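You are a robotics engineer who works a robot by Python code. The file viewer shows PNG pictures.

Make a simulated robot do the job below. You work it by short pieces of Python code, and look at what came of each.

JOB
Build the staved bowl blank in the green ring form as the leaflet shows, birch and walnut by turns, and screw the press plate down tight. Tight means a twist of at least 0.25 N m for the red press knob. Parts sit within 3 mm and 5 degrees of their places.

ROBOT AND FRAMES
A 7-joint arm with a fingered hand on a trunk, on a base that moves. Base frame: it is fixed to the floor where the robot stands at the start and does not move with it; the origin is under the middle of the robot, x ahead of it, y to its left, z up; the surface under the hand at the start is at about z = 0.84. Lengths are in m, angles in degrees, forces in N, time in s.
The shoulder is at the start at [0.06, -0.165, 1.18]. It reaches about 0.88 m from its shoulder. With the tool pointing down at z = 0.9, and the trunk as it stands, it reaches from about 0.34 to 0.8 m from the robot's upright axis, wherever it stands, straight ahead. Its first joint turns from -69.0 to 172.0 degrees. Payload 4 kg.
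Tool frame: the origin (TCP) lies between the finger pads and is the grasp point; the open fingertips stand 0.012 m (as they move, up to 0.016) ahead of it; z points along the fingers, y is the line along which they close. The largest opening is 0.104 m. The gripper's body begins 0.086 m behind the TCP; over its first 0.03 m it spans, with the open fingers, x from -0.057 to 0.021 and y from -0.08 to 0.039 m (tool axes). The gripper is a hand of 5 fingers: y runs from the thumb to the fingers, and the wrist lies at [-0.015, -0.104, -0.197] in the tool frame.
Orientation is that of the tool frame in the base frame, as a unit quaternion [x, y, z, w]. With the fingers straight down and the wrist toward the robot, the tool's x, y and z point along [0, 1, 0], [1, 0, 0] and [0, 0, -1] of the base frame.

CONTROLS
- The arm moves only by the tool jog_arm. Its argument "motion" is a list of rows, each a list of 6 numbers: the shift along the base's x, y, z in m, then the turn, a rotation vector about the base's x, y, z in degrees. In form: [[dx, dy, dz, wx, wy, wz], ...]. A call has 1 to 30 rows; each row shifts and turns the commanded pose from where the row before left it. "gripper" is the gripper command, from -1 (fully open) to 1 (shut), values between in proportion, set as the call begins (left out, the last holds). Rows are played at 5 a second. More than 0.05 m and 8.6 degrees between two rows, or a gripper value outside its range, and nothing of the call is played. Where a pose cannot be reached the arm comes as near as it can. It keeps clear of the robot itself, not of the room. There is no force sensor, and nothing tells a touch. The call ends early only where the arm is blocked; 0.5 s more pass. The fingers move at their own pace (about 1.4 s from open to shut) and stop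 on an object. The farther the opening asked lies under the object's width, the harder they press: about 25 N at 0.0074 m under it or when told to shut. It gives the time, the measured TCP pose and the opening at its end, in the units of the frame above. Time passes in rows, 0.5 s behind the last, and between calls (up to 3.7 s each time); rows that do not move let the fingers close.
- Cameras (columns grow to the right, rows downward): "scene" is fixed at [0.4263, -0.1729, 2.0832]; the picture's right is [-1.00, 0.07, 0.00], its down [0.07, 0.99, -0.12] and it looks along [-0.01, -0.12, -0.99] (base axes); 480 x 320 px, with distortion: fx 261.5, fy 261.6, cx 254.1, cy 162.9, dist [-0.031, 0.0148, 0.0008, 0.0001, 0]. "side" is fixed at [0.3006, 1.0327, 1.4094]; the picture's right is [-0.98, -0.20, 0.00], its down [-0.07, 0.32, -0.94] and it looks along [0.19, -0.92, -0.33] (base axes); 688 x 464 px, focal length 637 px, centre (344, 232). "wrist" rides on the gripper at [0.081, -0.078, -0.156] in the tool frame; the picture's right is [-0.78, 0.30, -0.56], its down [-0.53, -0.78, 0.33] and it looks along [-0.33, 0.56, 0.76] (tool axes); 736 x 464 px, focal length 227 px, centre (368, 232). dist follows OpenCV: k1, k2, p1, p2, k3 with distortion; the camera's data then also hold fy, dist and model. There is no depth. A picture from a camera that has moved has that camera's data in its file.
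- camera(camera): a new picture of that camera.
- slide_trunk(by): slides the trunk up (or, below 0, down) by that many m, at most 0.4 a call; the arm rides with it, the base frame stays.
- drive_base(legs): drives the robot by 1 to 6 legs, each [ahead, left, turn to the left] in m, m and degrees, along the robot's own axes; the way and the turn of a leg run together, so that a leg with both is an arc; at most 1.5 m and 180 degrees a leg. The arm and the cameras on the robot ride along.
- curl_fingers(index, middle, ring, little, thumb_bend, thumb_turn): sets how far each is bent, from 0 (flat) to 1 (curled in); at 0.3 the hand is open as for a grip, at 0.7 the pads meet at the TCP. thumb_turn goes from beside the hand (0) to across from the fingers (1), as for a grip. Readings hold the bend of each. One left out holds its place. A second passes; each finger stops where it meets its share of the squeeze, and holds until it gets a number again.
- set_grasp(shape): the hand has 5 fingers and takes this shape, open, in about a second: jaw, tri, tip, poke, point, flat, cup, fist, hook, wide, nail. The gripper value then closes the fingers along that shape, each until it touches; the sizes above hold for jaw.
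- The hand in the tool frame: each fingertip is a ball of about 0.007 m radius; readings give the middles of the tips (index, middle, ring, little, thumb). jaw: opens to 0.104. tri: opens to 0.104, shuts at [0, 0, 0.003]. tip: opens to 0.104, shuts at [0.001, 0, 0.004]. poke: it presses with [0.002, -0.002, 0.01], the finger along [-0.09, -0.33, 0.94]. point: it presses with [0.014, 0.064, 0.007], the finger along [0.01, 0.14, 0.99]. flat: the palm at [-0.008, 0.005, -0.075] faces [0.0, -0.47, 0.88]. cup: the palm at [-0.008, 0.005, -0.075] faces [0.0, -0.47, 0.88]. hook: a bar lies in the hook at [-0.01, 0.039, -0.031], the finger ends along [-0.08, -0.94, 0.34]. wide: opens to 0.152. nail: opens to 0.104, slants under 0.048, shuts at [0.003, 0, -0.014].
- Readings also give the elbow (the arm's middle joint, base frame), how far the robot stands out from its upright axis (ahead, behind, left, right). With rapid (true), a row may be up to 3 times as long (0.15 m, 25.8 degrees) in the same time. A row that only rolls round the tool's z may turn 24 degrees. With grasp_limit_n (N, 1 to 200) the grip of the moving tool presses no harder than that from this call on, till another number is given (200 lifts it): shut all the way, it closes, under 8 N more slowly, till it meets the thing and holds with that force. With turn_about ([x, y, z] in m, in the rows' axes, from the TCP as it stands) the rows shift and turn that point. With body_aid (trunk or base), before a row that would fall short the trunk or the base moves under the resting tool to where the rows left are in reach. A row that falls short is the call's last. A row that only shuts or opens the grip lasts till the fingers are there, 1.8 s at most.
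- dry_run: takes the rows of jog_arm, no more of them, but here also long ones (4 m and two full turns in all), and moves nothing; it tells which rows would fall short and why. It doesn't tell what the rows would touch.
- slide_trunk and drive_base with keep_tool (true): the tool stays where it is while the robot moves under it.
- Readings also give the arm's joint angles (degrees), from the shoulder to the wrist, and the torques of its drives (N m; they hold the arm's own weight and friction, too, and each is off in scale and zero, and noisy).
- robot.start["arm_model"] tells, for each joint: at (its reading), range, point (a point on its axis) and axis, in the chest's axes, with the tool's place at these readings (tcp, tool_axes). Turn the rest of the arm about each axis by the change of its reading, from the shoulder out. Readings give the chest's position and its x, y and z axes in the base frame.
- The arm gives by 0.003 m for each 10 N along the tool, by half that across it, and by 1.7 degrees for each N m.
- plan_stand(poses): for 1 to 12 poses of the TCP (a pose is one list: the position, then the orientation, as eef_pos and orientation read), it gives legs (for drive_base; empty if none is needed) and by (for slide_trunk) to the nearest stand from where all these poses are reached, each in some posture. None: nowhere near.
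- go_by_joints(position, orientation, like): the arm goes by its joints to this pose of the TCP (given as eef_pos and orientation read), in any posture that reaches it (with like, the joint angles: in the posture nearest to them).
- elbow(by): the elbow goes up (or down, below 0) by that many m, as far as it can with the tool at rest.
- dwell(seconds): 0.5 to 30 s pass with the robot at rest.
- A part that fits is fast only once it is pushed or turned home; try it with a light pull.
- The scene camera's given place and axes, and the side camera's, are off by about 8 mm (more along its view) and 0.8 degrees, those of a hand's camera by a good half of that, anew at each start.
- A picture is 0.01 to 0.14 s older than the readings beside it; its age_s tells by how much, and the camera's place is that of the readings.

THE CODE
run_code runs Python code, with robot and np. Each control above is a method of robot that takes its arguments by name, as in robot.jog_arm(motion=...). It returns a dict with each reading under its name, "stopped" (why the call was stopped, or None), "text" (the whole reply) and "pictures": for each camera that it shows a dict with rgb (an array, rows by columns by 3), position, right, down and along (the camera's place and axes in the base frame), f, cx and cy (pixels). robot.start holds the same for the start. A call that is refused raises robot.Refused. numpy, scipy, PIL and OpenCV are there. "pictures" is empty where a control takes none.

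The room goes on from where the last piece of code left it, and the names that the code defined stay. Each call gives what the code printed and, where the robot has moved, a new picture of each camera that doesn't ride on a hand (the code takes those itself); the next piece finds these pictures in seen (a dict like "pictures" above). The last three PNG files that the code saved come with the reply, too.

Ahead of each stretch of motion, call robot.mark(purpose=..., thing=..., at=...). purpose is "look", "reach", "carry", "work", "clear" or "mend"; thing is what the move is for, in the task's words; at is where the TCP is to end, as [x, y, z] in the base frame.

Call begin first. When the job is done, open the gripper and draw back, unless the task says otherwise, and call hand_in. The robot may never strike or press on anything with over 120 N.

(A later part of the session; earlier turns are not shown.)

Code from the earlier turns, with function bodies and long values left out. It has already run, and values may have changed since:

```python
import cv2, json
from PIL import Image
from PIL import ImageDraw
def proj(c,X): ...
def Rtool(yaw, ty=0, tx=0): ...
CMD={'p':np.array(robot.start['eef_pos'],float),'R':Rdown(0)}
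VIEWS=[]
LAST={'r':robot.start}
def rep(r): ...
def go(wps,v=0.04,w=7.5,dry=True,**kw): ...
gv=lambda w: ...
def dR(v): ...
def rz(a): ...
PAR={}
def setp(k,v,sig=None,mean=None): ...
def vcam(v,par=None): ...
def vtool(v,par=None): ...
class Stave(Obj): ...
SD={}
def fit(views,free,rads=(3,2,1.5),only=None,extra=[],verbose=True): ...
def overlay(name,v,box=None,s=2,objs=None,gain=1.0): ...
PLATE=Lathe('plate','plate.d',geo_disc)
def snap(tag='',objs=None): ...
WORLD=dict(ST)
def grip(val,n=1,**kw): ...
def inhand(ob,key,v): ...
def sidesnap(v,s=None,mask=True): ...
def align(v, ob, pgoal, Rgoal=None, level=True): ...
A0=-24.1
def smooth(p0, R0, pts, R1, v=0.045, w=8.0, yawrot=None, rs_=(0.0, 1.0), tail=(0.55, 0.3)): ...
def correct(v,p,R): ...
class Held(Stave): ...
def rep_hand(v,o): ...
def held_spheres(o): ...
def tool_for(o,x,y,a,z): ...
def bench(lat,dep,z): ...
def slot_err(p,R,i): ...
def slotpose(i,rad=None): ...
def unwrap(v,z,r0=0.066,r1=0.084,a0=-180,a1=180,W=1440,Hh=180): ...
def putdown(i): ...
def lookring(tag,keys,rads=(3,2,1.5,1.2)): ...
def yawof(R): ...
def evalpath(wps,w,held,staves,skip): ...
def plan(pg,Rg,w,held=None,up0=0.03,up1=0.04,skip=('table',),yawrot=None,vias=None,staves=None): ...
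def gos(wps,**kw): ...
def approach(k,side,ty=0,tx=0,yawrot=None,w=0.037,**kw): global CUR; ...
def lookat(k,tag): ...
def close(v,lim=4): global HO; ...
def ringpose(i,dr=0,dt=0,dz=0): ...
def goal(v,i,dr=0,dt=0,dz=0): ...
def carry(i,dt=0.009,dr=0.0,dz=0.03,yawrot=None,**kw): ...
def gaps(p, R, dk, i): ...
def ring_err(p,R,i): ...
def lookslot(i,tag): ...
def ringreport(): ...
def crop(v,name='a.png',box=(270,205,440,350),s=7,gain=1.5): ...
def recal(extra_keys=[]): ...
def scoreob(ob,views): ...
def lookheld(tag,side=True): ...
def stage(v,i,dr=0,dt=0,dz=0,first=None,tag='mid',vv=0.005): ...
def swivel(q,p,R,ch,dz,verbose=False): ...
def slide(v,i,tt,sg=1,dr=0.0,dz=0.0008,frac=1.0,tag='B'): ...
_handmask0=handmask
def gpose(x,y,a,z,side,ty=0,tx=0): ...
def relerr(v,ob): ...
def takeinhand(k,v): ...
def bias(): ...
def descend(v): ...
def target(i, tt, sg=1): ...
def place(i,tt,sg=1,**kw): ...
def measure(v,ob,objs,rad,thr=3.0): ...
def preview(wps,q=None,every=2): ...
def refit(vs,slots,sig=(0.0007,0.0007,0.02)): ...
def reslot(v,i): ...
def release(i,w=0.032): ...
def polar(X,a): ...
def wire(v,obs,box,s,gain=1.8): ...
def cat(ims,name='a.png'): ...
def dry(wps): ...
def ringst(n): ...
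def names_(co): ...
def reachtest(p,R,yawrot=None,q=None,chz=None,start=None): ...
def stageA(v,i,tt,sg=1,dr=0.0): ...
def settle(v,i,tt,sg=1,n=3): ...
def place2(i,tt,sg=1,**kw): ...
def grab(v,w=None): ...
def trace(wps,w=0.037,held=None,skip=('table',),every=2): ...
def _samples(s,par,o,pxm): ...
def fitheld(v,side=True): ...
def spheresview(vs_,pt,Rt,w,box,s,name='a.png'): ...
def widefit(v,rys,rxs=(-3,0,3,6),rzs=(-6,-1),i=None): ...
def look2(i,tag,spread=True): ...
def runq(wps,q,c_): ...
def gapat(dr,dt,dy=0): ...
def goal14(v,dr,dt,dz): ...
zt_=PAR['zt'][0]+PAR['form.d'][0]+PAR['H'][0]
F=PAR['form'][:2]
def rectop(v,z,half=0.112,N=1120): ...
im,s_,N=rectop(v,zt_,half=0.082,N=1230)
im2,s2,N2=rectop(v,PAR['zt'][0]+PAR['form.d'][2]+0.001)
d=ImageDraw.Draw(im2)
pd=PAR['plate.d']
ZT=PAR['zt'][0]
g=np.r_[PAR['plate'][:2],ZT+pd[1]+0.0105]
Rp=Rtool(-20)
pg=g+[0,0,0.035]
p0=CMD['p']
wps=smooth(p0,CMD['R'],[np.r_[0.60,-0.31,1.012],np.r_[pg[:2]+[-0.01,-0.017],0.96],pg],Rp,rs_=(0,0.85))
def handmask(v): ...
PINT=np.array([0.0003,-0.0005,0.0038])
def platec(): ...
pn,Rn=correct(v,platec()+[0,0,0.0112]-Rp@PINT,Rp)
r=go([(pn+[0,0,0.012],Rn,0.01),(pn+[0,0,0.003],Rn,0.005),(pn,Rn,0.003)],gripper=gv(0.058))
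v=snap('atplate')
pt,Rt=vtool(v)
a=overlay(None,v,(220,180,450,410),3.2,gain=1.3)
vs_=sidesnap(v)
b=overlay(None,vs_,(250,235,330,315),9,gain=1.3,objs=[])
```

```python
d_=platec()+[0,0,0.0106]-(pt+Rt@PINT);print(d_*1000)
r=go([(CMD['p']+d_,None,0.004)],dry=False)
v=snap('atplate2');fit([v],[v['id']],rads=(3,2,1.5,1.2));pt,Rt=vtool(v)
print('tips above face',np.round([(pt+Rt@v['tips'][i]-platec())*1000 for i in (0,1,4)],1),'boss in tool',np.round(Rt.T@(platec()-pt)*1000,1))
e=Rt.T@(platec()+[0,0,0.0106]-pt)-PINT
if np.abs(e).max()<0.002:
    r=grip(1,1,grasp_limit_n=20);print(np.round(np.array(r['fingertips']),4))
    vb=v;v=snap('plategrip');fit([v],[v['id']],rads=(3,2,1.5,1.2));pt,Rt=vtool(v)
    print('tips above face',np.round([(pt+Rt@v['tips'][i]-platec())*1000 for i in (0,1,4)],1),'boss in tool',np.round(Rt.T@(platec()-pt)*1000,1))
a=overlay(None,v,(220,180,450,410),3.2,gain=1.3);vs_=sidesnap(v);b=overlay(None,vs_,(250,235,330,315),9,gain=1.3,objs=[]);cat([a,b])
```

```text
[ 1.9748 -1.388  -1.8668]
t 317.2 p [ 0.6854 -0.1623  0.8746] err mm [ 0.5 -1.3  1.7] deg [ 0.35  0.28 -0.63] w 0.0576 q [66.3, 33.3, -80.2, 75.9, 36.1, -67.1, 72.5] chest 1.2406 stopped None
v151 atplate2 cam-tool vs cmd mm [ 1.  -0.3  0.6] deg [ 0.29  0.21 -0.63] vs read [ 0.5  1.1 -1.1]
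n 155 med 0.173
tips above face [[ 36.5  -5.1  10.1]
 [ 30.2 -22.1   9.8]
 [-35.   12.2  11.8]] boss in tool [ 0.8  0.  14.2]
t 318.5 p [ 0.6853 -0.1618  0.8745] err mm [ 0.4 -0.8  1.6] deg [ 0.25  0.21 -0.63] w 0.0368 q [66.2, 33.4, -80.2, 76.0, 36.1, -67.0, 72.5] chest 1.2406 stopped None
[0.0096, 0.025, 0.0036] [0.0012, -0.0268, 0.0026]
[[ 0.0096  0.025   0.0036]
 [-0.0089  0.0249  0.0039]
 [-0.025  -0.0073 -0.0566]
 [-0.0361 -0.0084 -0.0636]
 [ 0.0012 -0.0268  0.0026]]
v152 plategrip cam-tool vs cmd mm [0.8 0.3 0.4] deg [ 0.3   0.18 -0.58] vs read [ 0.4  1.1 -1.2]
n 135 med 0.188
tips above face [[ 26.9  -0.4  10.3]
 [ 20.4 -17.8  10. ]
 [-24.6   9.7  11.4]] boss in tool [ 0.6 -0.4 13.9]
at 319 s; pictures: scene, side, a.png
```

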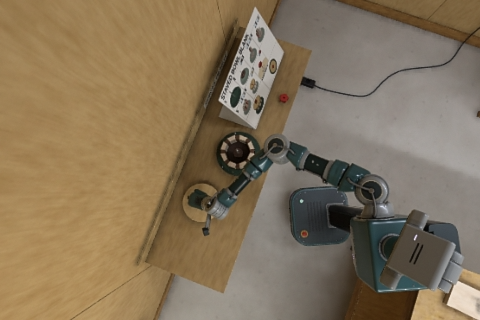

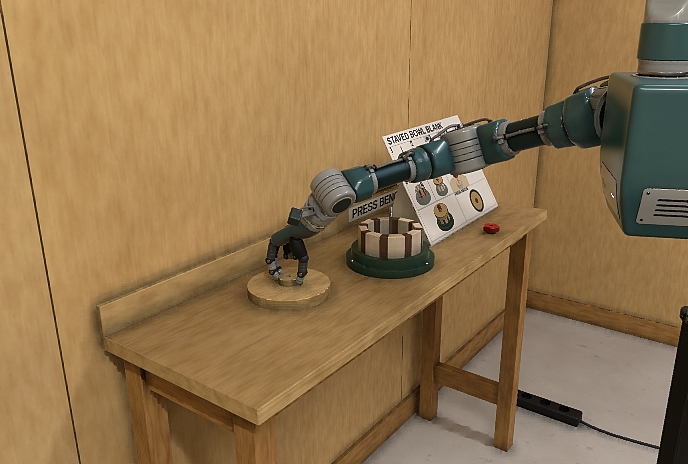

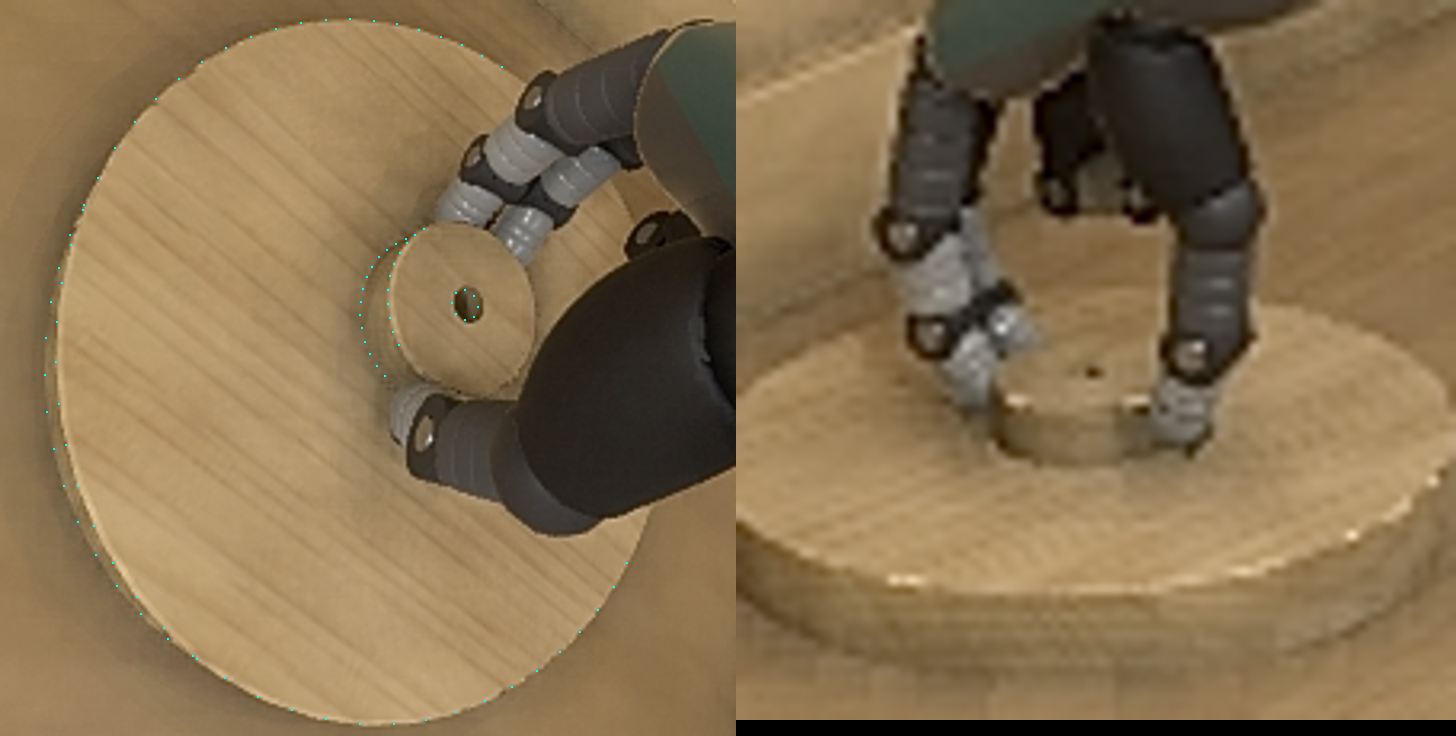

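```python
PH=inhand(PLATE,'plate.h',v);WORLD.pop('plate');print(np.round(PAR['plate.h'][:3]*1000,1))
F=PAR['form'][:2];ZROD=ZT+PAR['form.d'][7];ZTOP=ZT+PAR['form.d'][0]+PAR['H'][0]
robot.mark(purpose='carry',thing='press plate',at=[float(F[0]),float(F[1]),float(ZTOP+0.034)])
r=go([(CMD['p']+[0,0,0.006],None,0.006),(CMD['p']+[0,0,0.04],None,0.017)])
def lookplate(tag):
    v=snap(tag,list(WORLD.values())+[PH]);vs_=sidesnap(v);v['side']=vs_
    fit([v],['plate.h'],rads=(5,3,2,1.5),only=[PH],verbose=False)
    fit([v,vs_],[v['id'],'plate.h'],rads=(3,2,1.5,1.2));rep_hand(v,PH)
    p,R=PH.frame(PAR,v);print('hole bottom - rod top',np.round((p-[*F,ZROD])*1000,1),'axis tilt deg',np.round(np.degrees(R[:2,2]),2),'view sd',np.round(SD[v['id']][:3]*1000,2));return v
v=lookplate('platelift')
a=overlay(None,v,(220,180,450,410),3.2,gain=1.3);b=overlay(None,v['side'],(240,215,340,315),7.2,gain=1.3);cat([a,b])
```

```text
[ 0.6 -0.4 34.2]
t 319.6 p [ 0.6855 -0.1625  0.9122] err mm [ 0.6 -1.5 -0.7] deg [ 0.32  0.12 -0.63] w 0.0333 q [68.8, 34.6, -78.3, 79.1, 38.2, -71.1, 70.8] chest 1.2406 stopped None
v153 platelift cam-tool vs cmd mm [ 0.8 -0.6 -1.8] deg [ 0.28  0.12 -0.52] vs read [ 0.2  0.9 -1.1]
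n 873 med 0.221
in hand [-0.8 -0.8 34.3] [ 0.05 -1.63  0.35] +- [0.09 0.08 0.18 0.19 0.16 4.96]
hole bottom - rod top [183.8 214.1 -97.6] axis tilt deg [0.58 1.54] view sd [0.23 0.51 0.32]
at 320 s; pictures: scene, side, a.png
```

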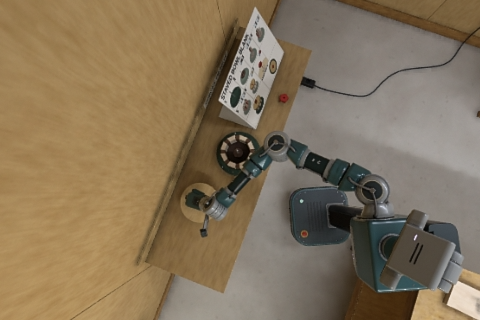

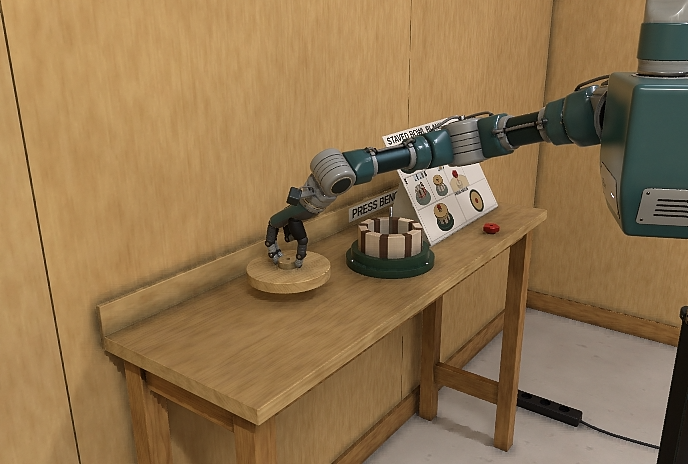

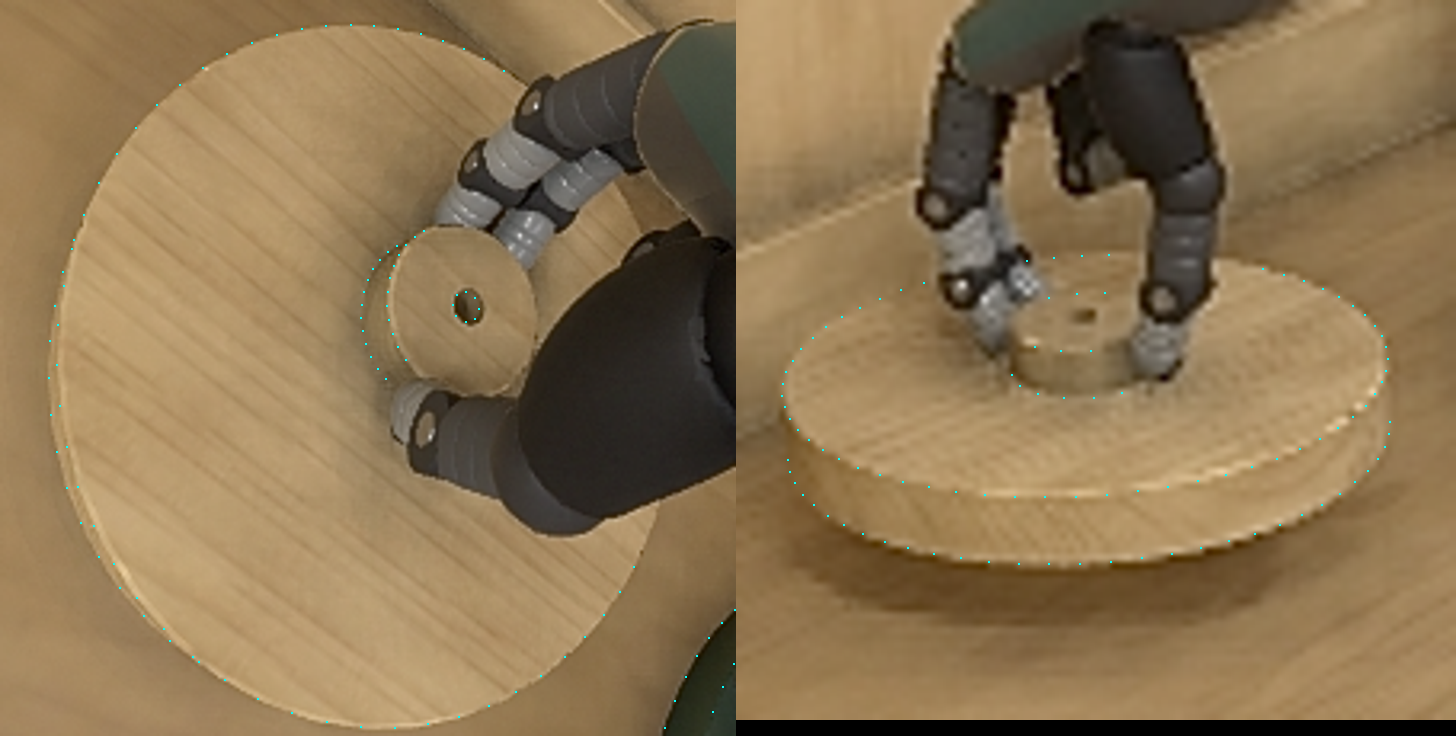

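```python
pn,Rn=align(v,PH,[*F,ZROD+0.010]);pn=pn+[0,0,0.0];p0=CMD['p'];print(pn)
zc=pn[2]+0.012
wps=smooth(p0,CMD['R'],[p0+[0,0,0.05],np.r_[p0[:2]+(pn-p0)[:2]*0.12,zc],np.r_[p0[:2]+(pn-p0)[:2]*0.6,zc],np.r_[pn[:2]+(p0-pn)[:2]*0.05,zc-0.003],pn],Rn,v=0.035)
off=p0[2]-PH.frame(PAR,v)[0][2]
for w_ in wps: print(np.round(w_[0],3),'dist %.3f bottom above rod %.0f'%(np.linalg.norm(w_[0][:2]-F),(w_[0][2]-off-ZROD)*1000))
q=trace(wps,0.045,every=4)
r=gos(wps)
v=lookplate('platehover')
a=overlay(None,v,(200,180,450,430),2.9,gain=1.3);b=overlay(None,v['side'],(340,170,445,280),6.6,gain=1.3);cat([a,b])
```

```text
[ 0.5007 -0.3759  1.0205]
[ 0.685 -0.161  0.929] dist 0.283 bottom above rod -81
[ 0.683 -0.163  0.961] dist 0.280 bottom above rod -49
[ 0.676 -0.172  0.992] dist 0.269 bottom above rod -19
[ 0.663 -0.186  1.017] dist 0.250 bottom above rod 6
[ 0.644 -0.209  1.029] dist 0.220 bottom above rod 19
[ 0.623 -0.233  1.033] dist 0.188 bottom above rod 22
[ 0.602 -0.258  1.032] dist 0.155 bottom above rod 22
[ 0.581 -0.283  1.032] dist 0.123 bottom above rod 22
[ 0.56  -0.307  1.032] dist 0.091 bottom above rod 21
[ 0.539 -0.332  1.031] dist 0.058 bottom above rod 20
[ 0.517 -0.356  1.029] dist 0.026 bottom above rod 18
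[ 0.506 -0.37   1.025] dist 0.009 bottom above rod 15
[ 0.501 -0.376  1.021] dist 0.000 bottom above rod 10
   [ 0.685 -0.161  0.929] -20 [ 70.  35. -78.  80.  40. -72.  70.] True [('plate', 42), ('board', 102), ('wall', 111)]
   [ 0.644 -0.209  1.029] -20 [ 76.  47. -73.  94.  48. -81.  66.] True [('wall', 129), ('plate', 147), ('W3', 161)]
   [ 0.56  -0.307  1.032] -20 [ 72.  69. -71. 110.  53. -75.  63.] True [('rod', 88), ('B2', 94), ('W6', 95)]
   [ 0.501 -0.376  1.021] -20 [ 68.  85. -71. 115.  57. -64.  58.] True [('rod', 41), ('B6', 86), ('W2', 86)]
t 322.7 p [ 0.4998 -0.3773  1.0216] err mm [-0.9 -1.4  1.1] deg [-0.13  0.34 -0.05] w 0.033 q [67.3, 84.7, -69.9, 115.9, 57.0, -65.7, 58.1] chest 1.2426 stopped None
v154 platehover cam-tool vs cmd mm [ 0.5 -1.   2.1] deg [-0.25  0.38 -0.09] vs read [1.5 0.4 1. ]
n 816 med 0.235
in hand [-1.4 -0.9 34.4] [ 0.6  -1.53  0.01] +- [0.09 0.08 0.2  0.2  0.16 5.  ]
hole bottom - rod top [-0.6 -0.7 11.3] axis tilt deg [0.69 0.26] view sd [0.25 0.28 0.3 ]
at 323 s; pictures: scene, side, a.png
```

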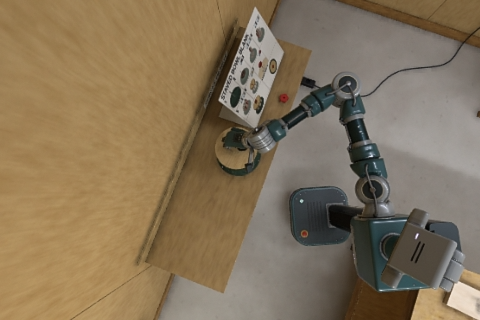

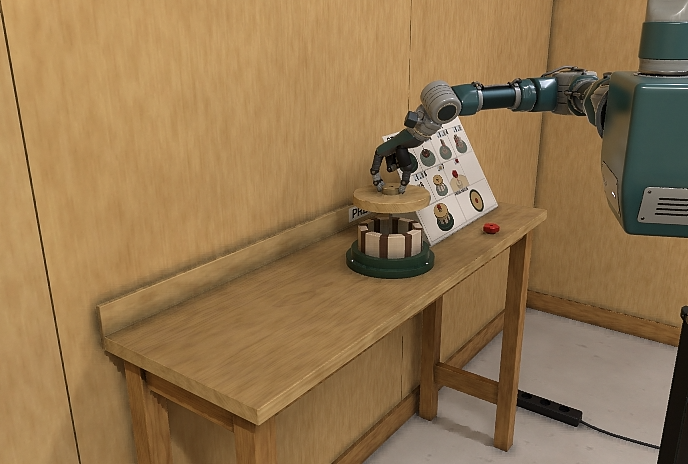

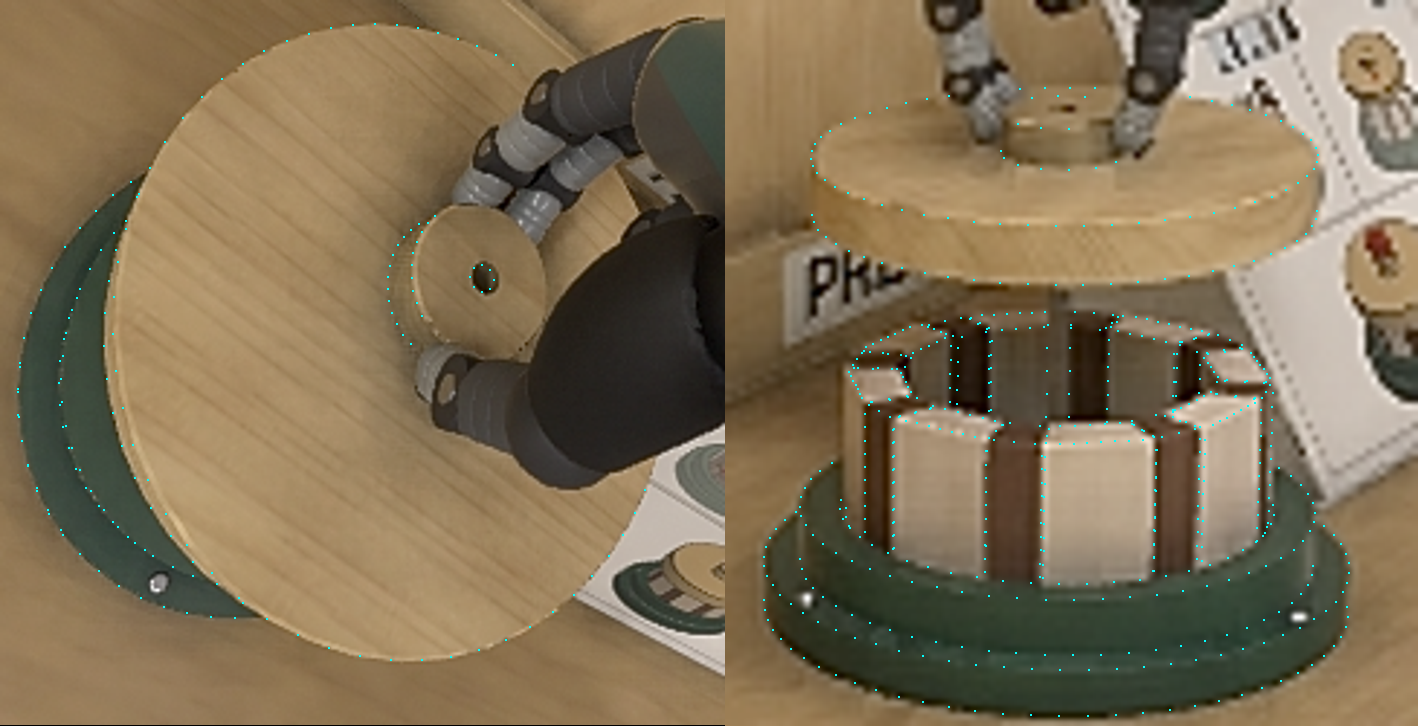

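```python
pn,Rn=align(v,PH,[*F,ZROD+0.0028])
r=go([(pn,Rn,0.003)],dry=False)
v=lookplate('platehover2')
a=overlay(None,v,(200,180,450,430),2.9,gain=1.3);b=overlay(None,v['side'],(340,170,445,280),6.6,gain=1.3);cat([a,b])
```

```text
t 323.7 p [ 0.5004 -0.3765  1.0141] err mm [-0.5 -1.1  2. ] deg [ 0.2   0.19 -0.06] w 0.033 q [66.1, 85.2, -70.5, 116.1, 55.6, -63.1, 59.4] chest 1.2426 stopped None
v155 platehover2 cam-tool vs cmd mm [ 1.3 -0.9  0.9] deg [ 0.11  0.1  -0.02] vs read [ 1.8  0.2 -1.2]
n 821 med 0.242
in hand [-1.5 -0.9 34.2] [ 0.65 -1.82  0.03] +- [0.09 0.08 0.19 0.21 0.17 5.  ]
hole bottom - rod top [ 0.6 -0.4  3.3] axis tilt deg [-0.13 -0.09] view sd [0.24 0.27 0.3 ]
at 324 s; pictures: scene, side, a.png
```

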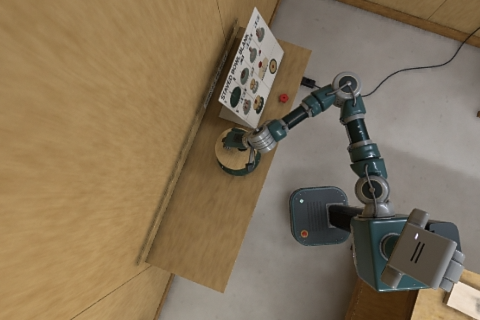

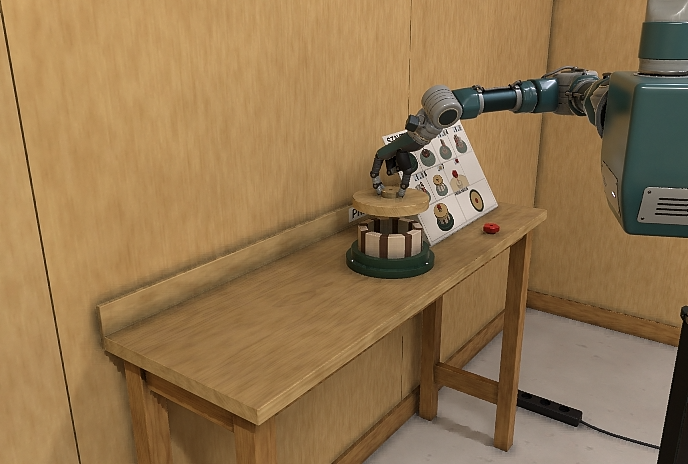

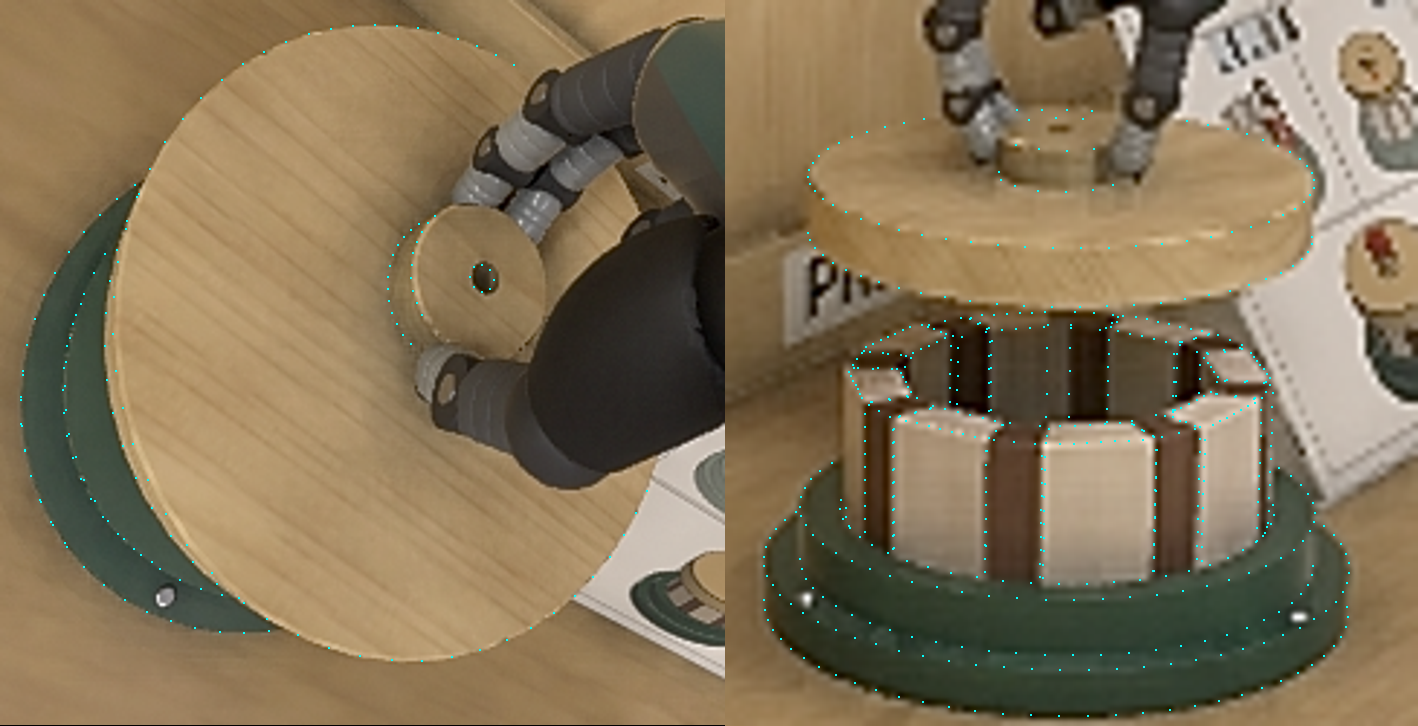

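```python
r=go([(CMD['p']+[-0.0003,0.0003,-0.002],None,0.002),(CMD['p']+[-0.0003,0.0003,-0.0075],None,0.002)],dry=False)
v=lookplate('plateon')
a=overlay(None,v,(200,180,450,430),2.9,gain=1.3);b=overlay(None,v['side'],(340,170,445,280),6.6,gain=1.3);cat([a,b])
```

```text
t 325.1 p [ 0.5018 -0.3761  1.0059] err mm [ 1.2 -1.   1.3] deg [ 0.2   0.19 -0.06] w 0.0328 q [65.3, 85.0, -71.0, 116.0, 54.5, -62.2, 60.2] chest 1.2426 stopped None
v156 plateon cam-tool vs cmd mm [ 1.7 -0.5  1. ] deg [ 0.14  0.22 -0.05] vs read [ 0.5  0.5 -0.3]
n 789 med 0.235
in hand [-1.4 -0.8 34.3] [ 0.46 -1.71 -0.78] +- [0.11 0.1  0.24 0.2  0.17 4.83]
hole bottom - rod top [ 1.3  0.4 -5.1] axis tilt deg [-0.27 -0.14] view sd [0.23 0.26 0.31]
at 325 s; pictures: scene, side, a.png
```

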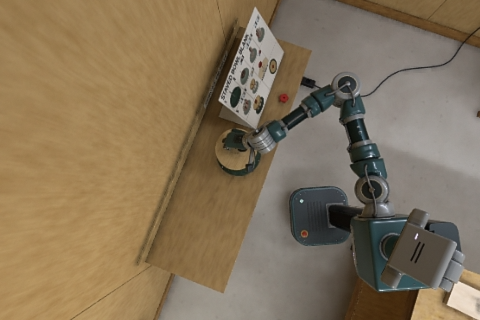

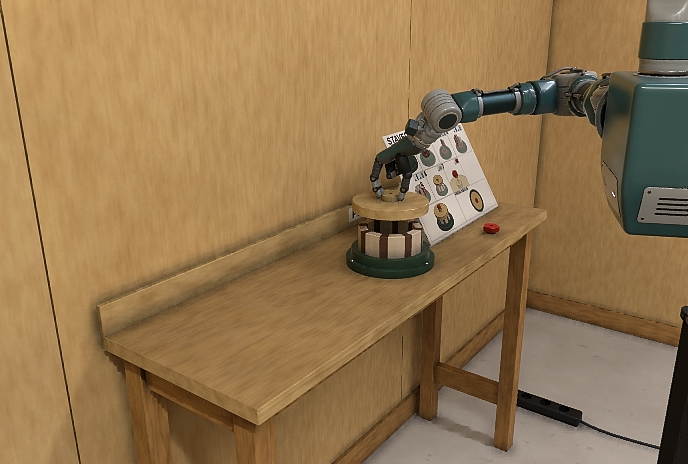

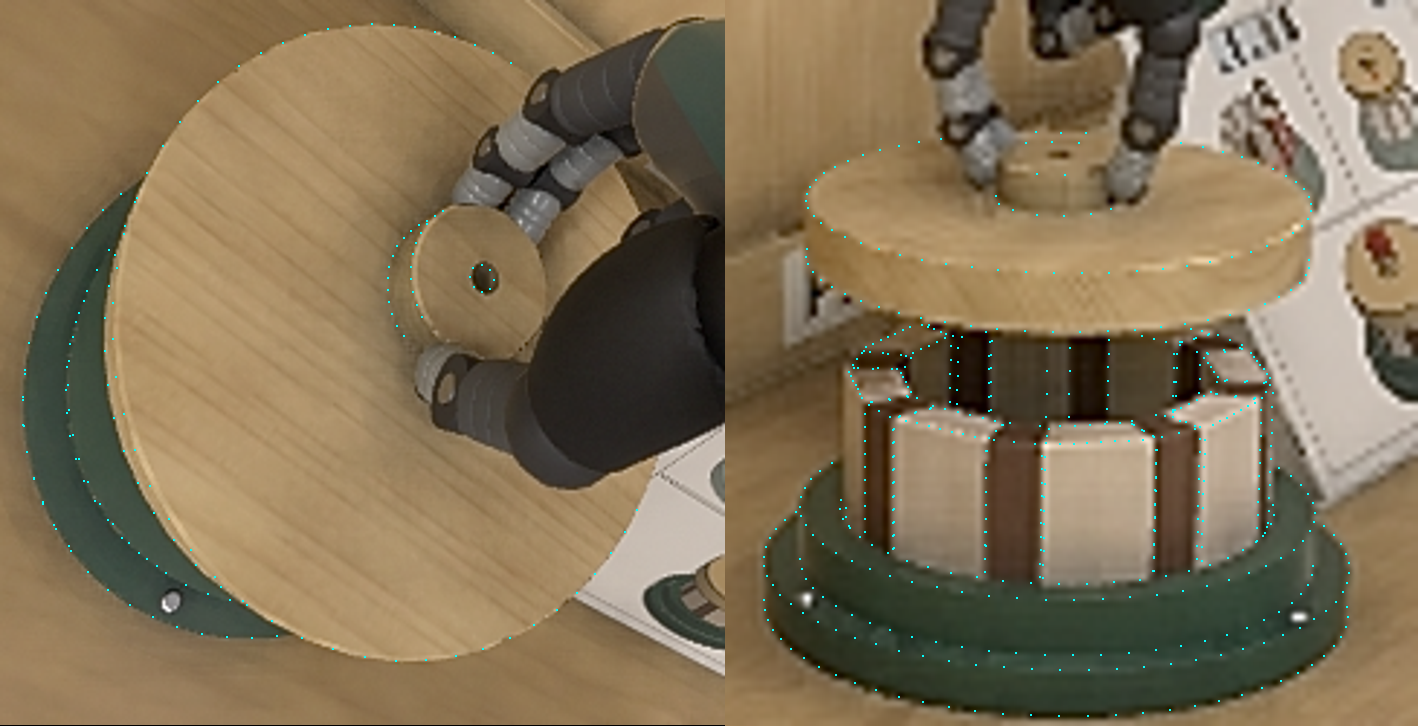

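```python
p,R=PH.frame(PAR,v);drop=p[2]-(ZTOP+0.004);print(drop)
c0=CMD['p']+[-0.0009,-0.0002,0]
r=go([(c0+[0,0,-0.006],None,0.003),(c0+[0,0,-drop+0.006],None,0.006),(c0+[0,0,-drop],None,0.003)],dry=False)
v=lookplate('platelow');p,R=PH.frame(PAR,v);print('above staves mm',(p[2]-ZTOP)*1000)
a=overlay(None,v,(200,180,450,430),2.9,gain=1.3);b=overlay(None,v['side'],(340,170,445,280),6.6,gain=1.3);cat([a,b])
```

```text
0.04039773510070099
t 327.2 p [ 0.4999 -0.3753  0.9665] err mm [ 0.2 -0.   2.3] deg [ 0.2   0.19 -0.06] w 0.0336 q [61.1, 84.0, -73.3, 114.8, 49.3, -57.6, 63.8] chest 1.2425 stopped None
v157 platelow cam-tool vs cmd mm [ 0.9 -1.   1.2] deg [ 0.05  0.19 -0.02] vs read [ 0.6 -1.  -1.2]
n 544 med 0.223
in hand [-1.6 -0.8 34.1] [-0.43 -2.    0.12] +- [0.1  0.08 0.2  0.21 0.17 4.99]
hole bottom - rod top [  0.2   0.5 -43.9] axis tilt deg [-1.02  0.47] view sd [0.2  0.2  0.29]
above staves mm 5.677147709401975
at 327 s; pictures: scene, side, a.png
```

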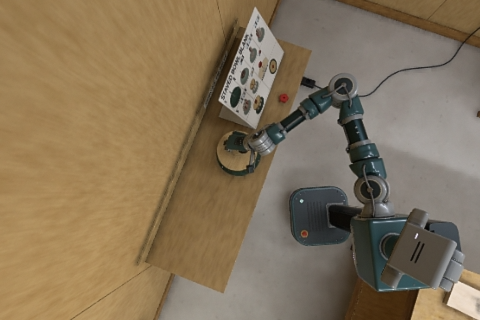

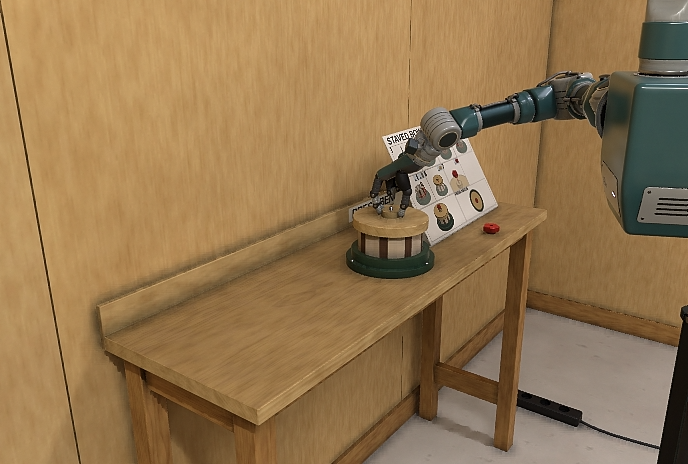

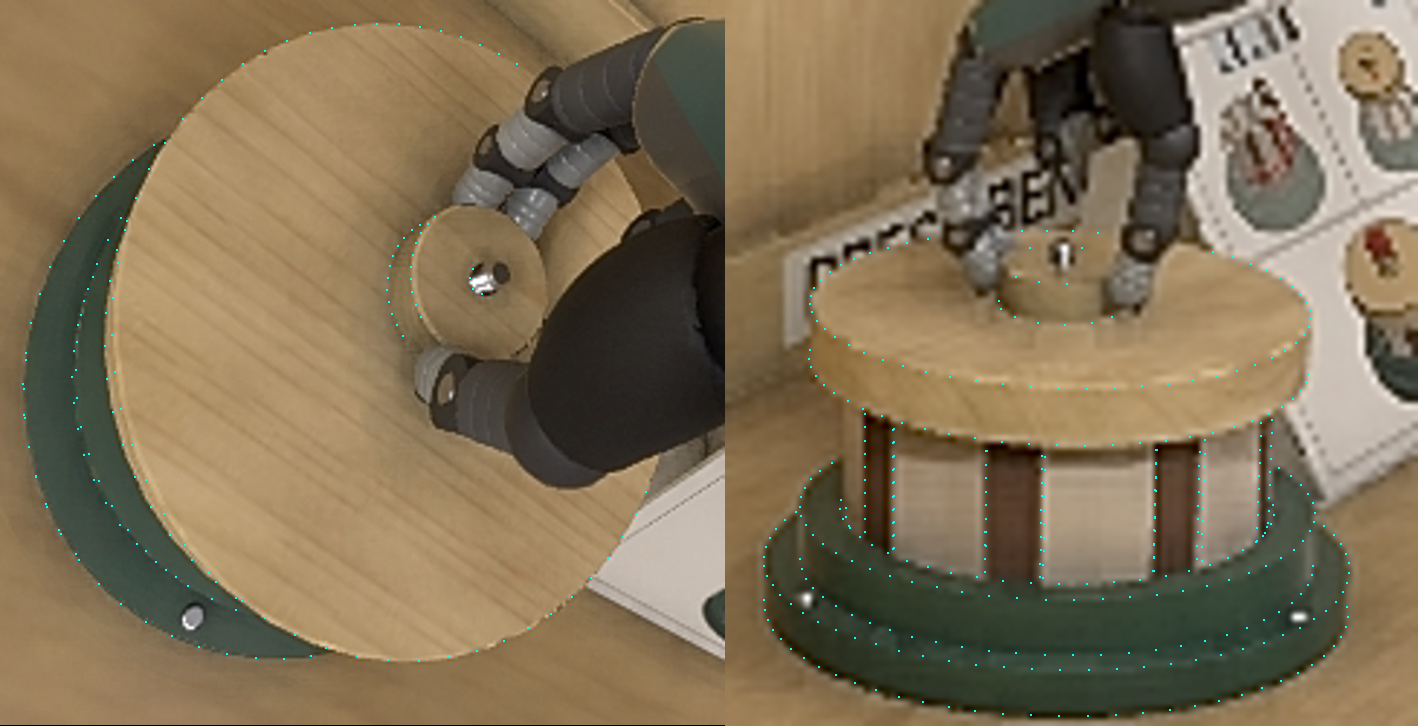

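```python
p,R=PH.frame(PAR,v);D_=dR(0.6*np.cross(R[:,2],[0,0,1]))
r=go([(CMD['p']+[-0.0001,-0.0003,-0.004],D_@CMD['R'],0.002),(CMD['p']+[-0.0001,-0.0003,-0.0066],None,0.0015)],dry=False)
v=lookplate('platedown');p,R=PH.frame(PAR,v);print('above staves mm',(p[2]-ZTOP)*1000)
a=overlay(None,v,(200,180,450,430),2.9,gain=1.3);b=overlay(None,v['side'],(340,170,445,280),6.6,gain=1.3);cat([a,b])
```

```text
t 328.5 p [ 0.5007 -0.377   0.9592] err mm [ 1.1 -1.4  1.6] deg [ 0.07 -0.03 -0.46] w 0.0323 q [60.5, 83.5, -73.6, 114.2, 48.8, -57.6, 64.4] chest 1.2426 stopped None
v158 platedown cam-tool vs cmd mm [ 2.1 -0.5  0.8] deg [-0.11  0.01 -0.52] vs read [ 1.   0.9 -0.8]
n 518 med 0.216
in hand [-0.7 -0.6 34.7] [ 0.27 -1.23  0.  ] +- [0.1  0.08 0.21 0.2  0.18 5.  ]
hole bottom - rod top [ -0.1   0.7 -51.8] axis tilt deg [-0.16 -0.57] view sd [0.19 0.2  0.29]
above staves mm -2.228807686774581
at 329 s; pictures: scene, side, a.png
```

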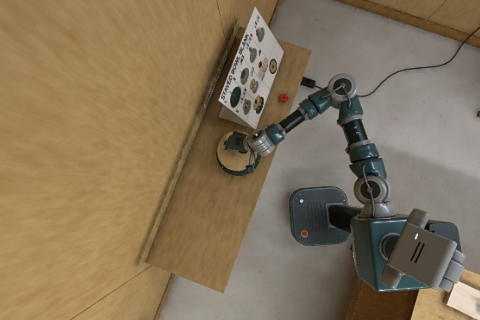

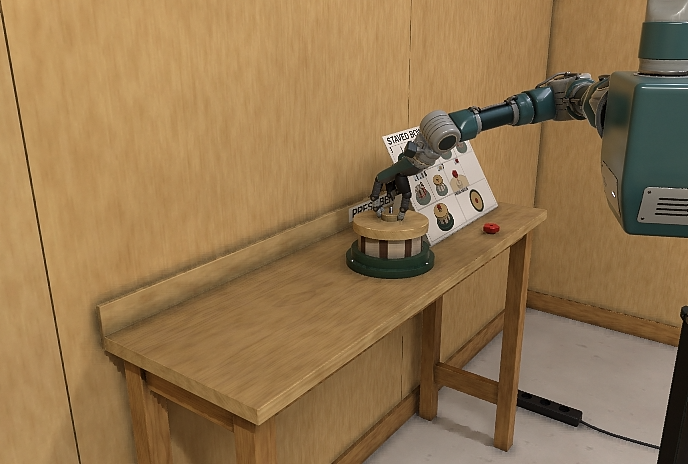

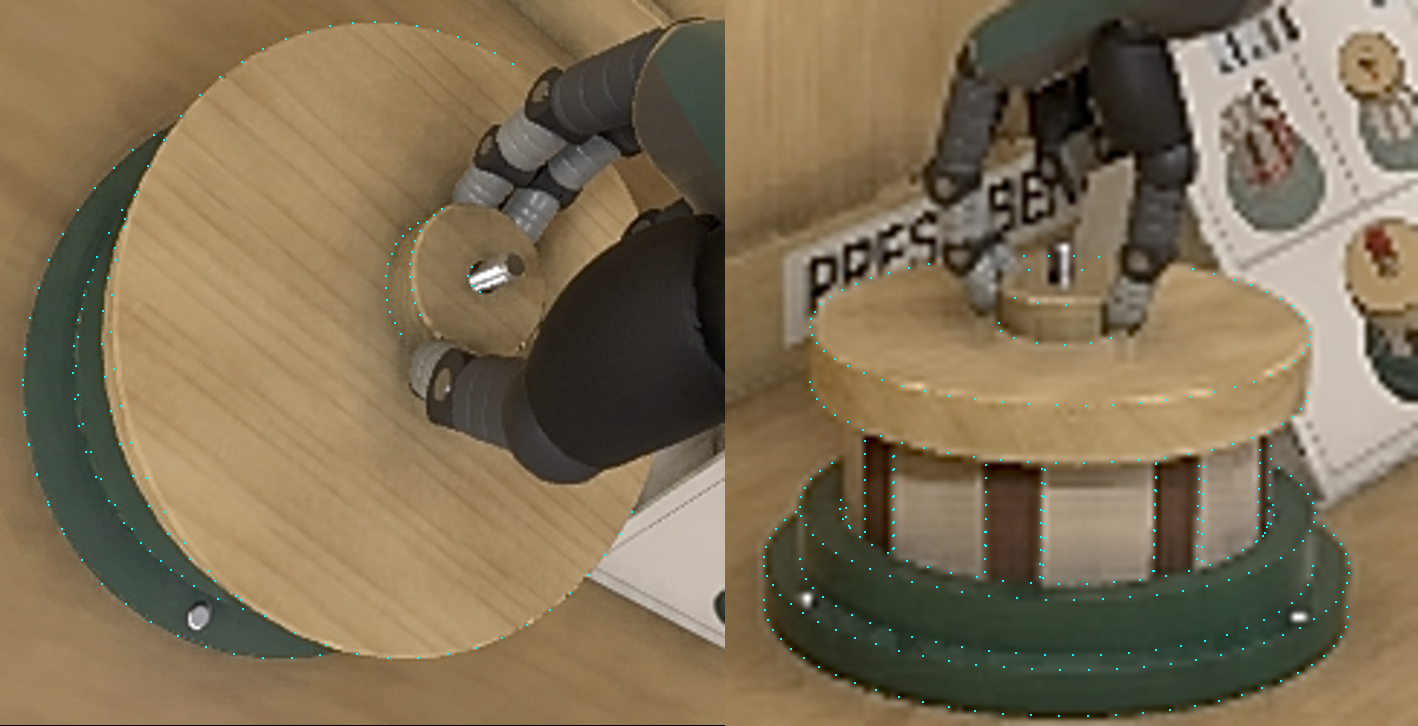

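```python
print('torques',LAST['r'].get('joint torques',[k for k in LAST['r']]))
r=go([(CMD['p']+[0,0,-0.0025],None,0.0013)],dry=False)
v=lookplate('platedown2');p,R=PH.frame(PAR,v);print('above staves mm',(p[2]-ZTOP)*1000)
print('torques',LAST['r'].get('joint torques'))
a=overlay(None,v,(200,180,450,430),2.9,gain=1.3);b=overlay(None,v['side'],(340,170,445,280),6.6,gain=1.3);cat([a,b])
```

```text
torques [9.89, 6.19, 7.3, -0.32, -0.84, 0.63, -0.02]
t 329.1 p [ 0.5006 -0.3765  0.9573] err mm [ 1.  -0.9  2.2] deg [ 0.07 -0.03 -0.46] w 0.0322 q [60.3, 83.4, -73.7, 114.1, 48.6, -57.3, 64.5] chest 1.2426 stopped None
v159 platedown2 cam-tool vs cmd mm [ 3.3 -1.4  1.3] deg [-0.15  0.09 -0.58] vs read [ 2.3 -0.5 -0.9]
n 517 med 0.211
in hand [-0.9 -0.6 34.7] [ 0.06 -0.94  0.  ] +- [0.09 0.08 0.21 0.19 0.17 5.  ]
hole bottom - rod top [  0.3   0.5 -53.6] axis tilt deg [-0.38 -0.74] view sd [0.19 0.19 0.29]
above staves mm -4.092534508775003
torques [9.78, 6.46, 7.39, -0.46, -0.89, 0.58, -0.03]
at 329 s; pictures: scene, side, a.png
```

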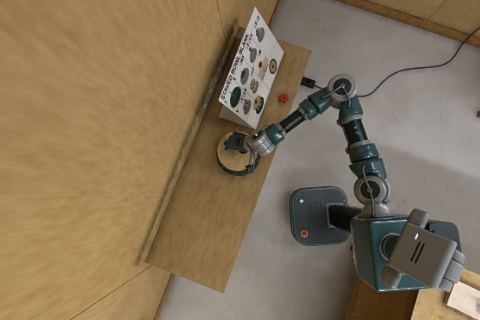

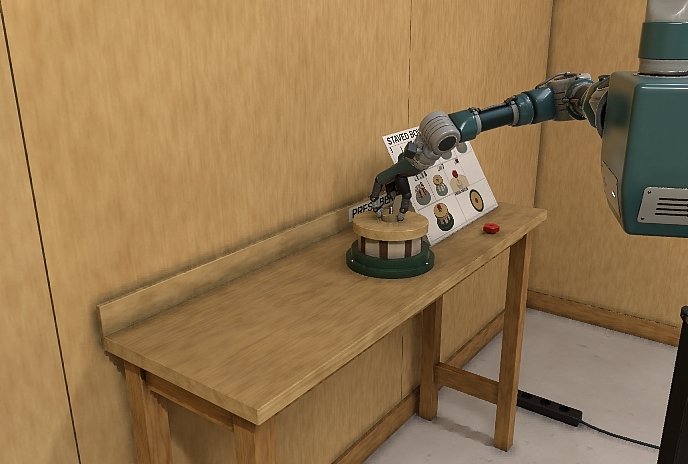

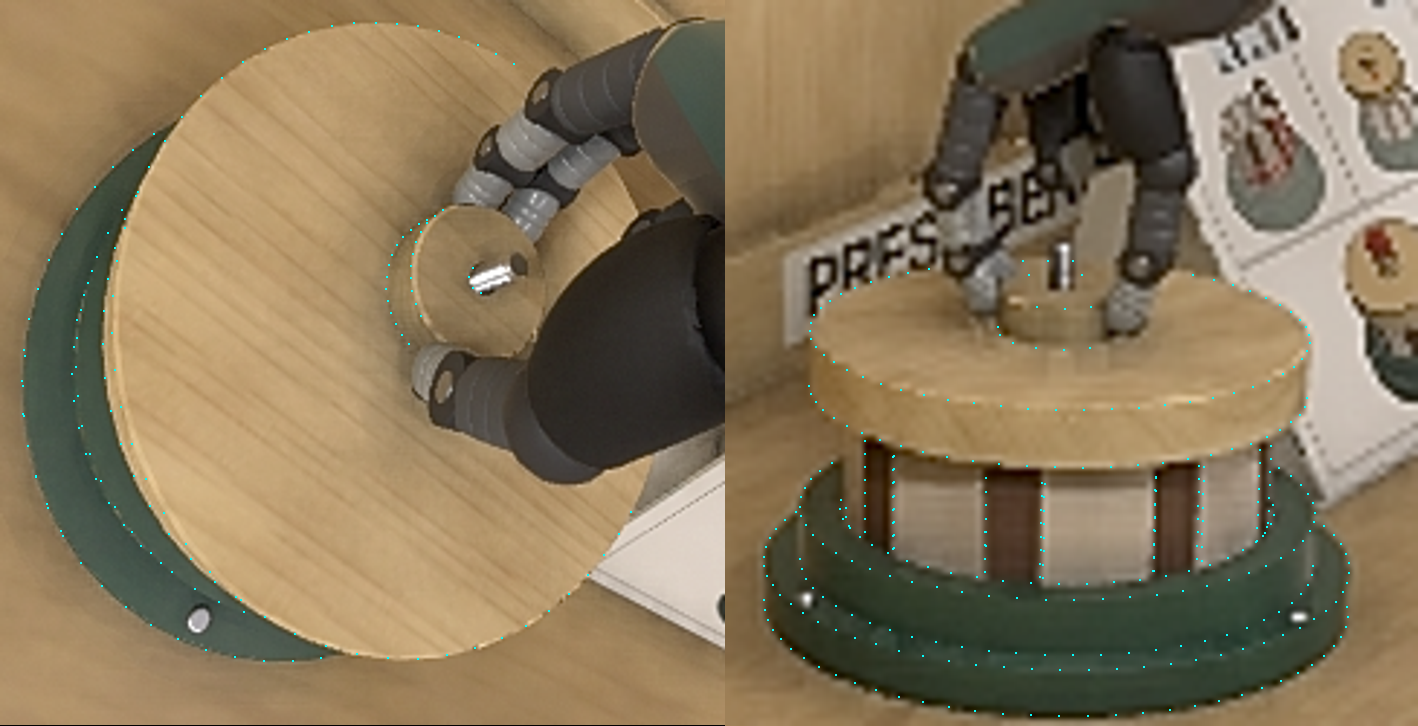

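```python
r=go([(CMD['p']+[-0.0002,-0.0002,-0.003],None,0.0016)],dry=False)
v=lookplate('platedown3');p,R=PH.frame(PAR,v);print('above staves mm',(p[2]-ZTOP)*1000)
print('torques',LAST['r'].get('joint torques'))
a=overlay(None,v,(200,180,450,430),2.9,gain=1.3);b=overlay(None,v['side'],(340,170,445,280),6.6,gain=1.3);cat([a,b])
```

```text
t 329.6 p [ 0.5015 -0.3763  0.9555] err mm [ 2.1 -0.5  3.4] deg [-0.03 -0.09 -0.46] w 0.0323 q [60.1, 83.3, -73.8, 114.0, 48.3, -57.0, 64.8] chest 1.2426 stopped None
v160 platedown3 cam-tool vs cmd mm [ 1.7 -0.4  3.5] deg [-0.11 -0.1  -0.65] vs read [-0.4  0.1  0.1]
n 509 med 0.196
in hand [-1.5 -0.8 34.6] [ 0.16 -2.1   0.06] +- [0.09 0.08 0.2  0.21 0.17 5.  ]
hole bottom - rod top [  0.   -0.3 -55.2] axis tilt deg [-0.08  0.29] view sd [0.19 0.19 0.28]
above staves mm -5.692011838417277
torques [8.09, 6.87, 5.67, 0.16, -0.49, 0.29, -0.08]
at 330 s; pictures: scene, side, a.png
```

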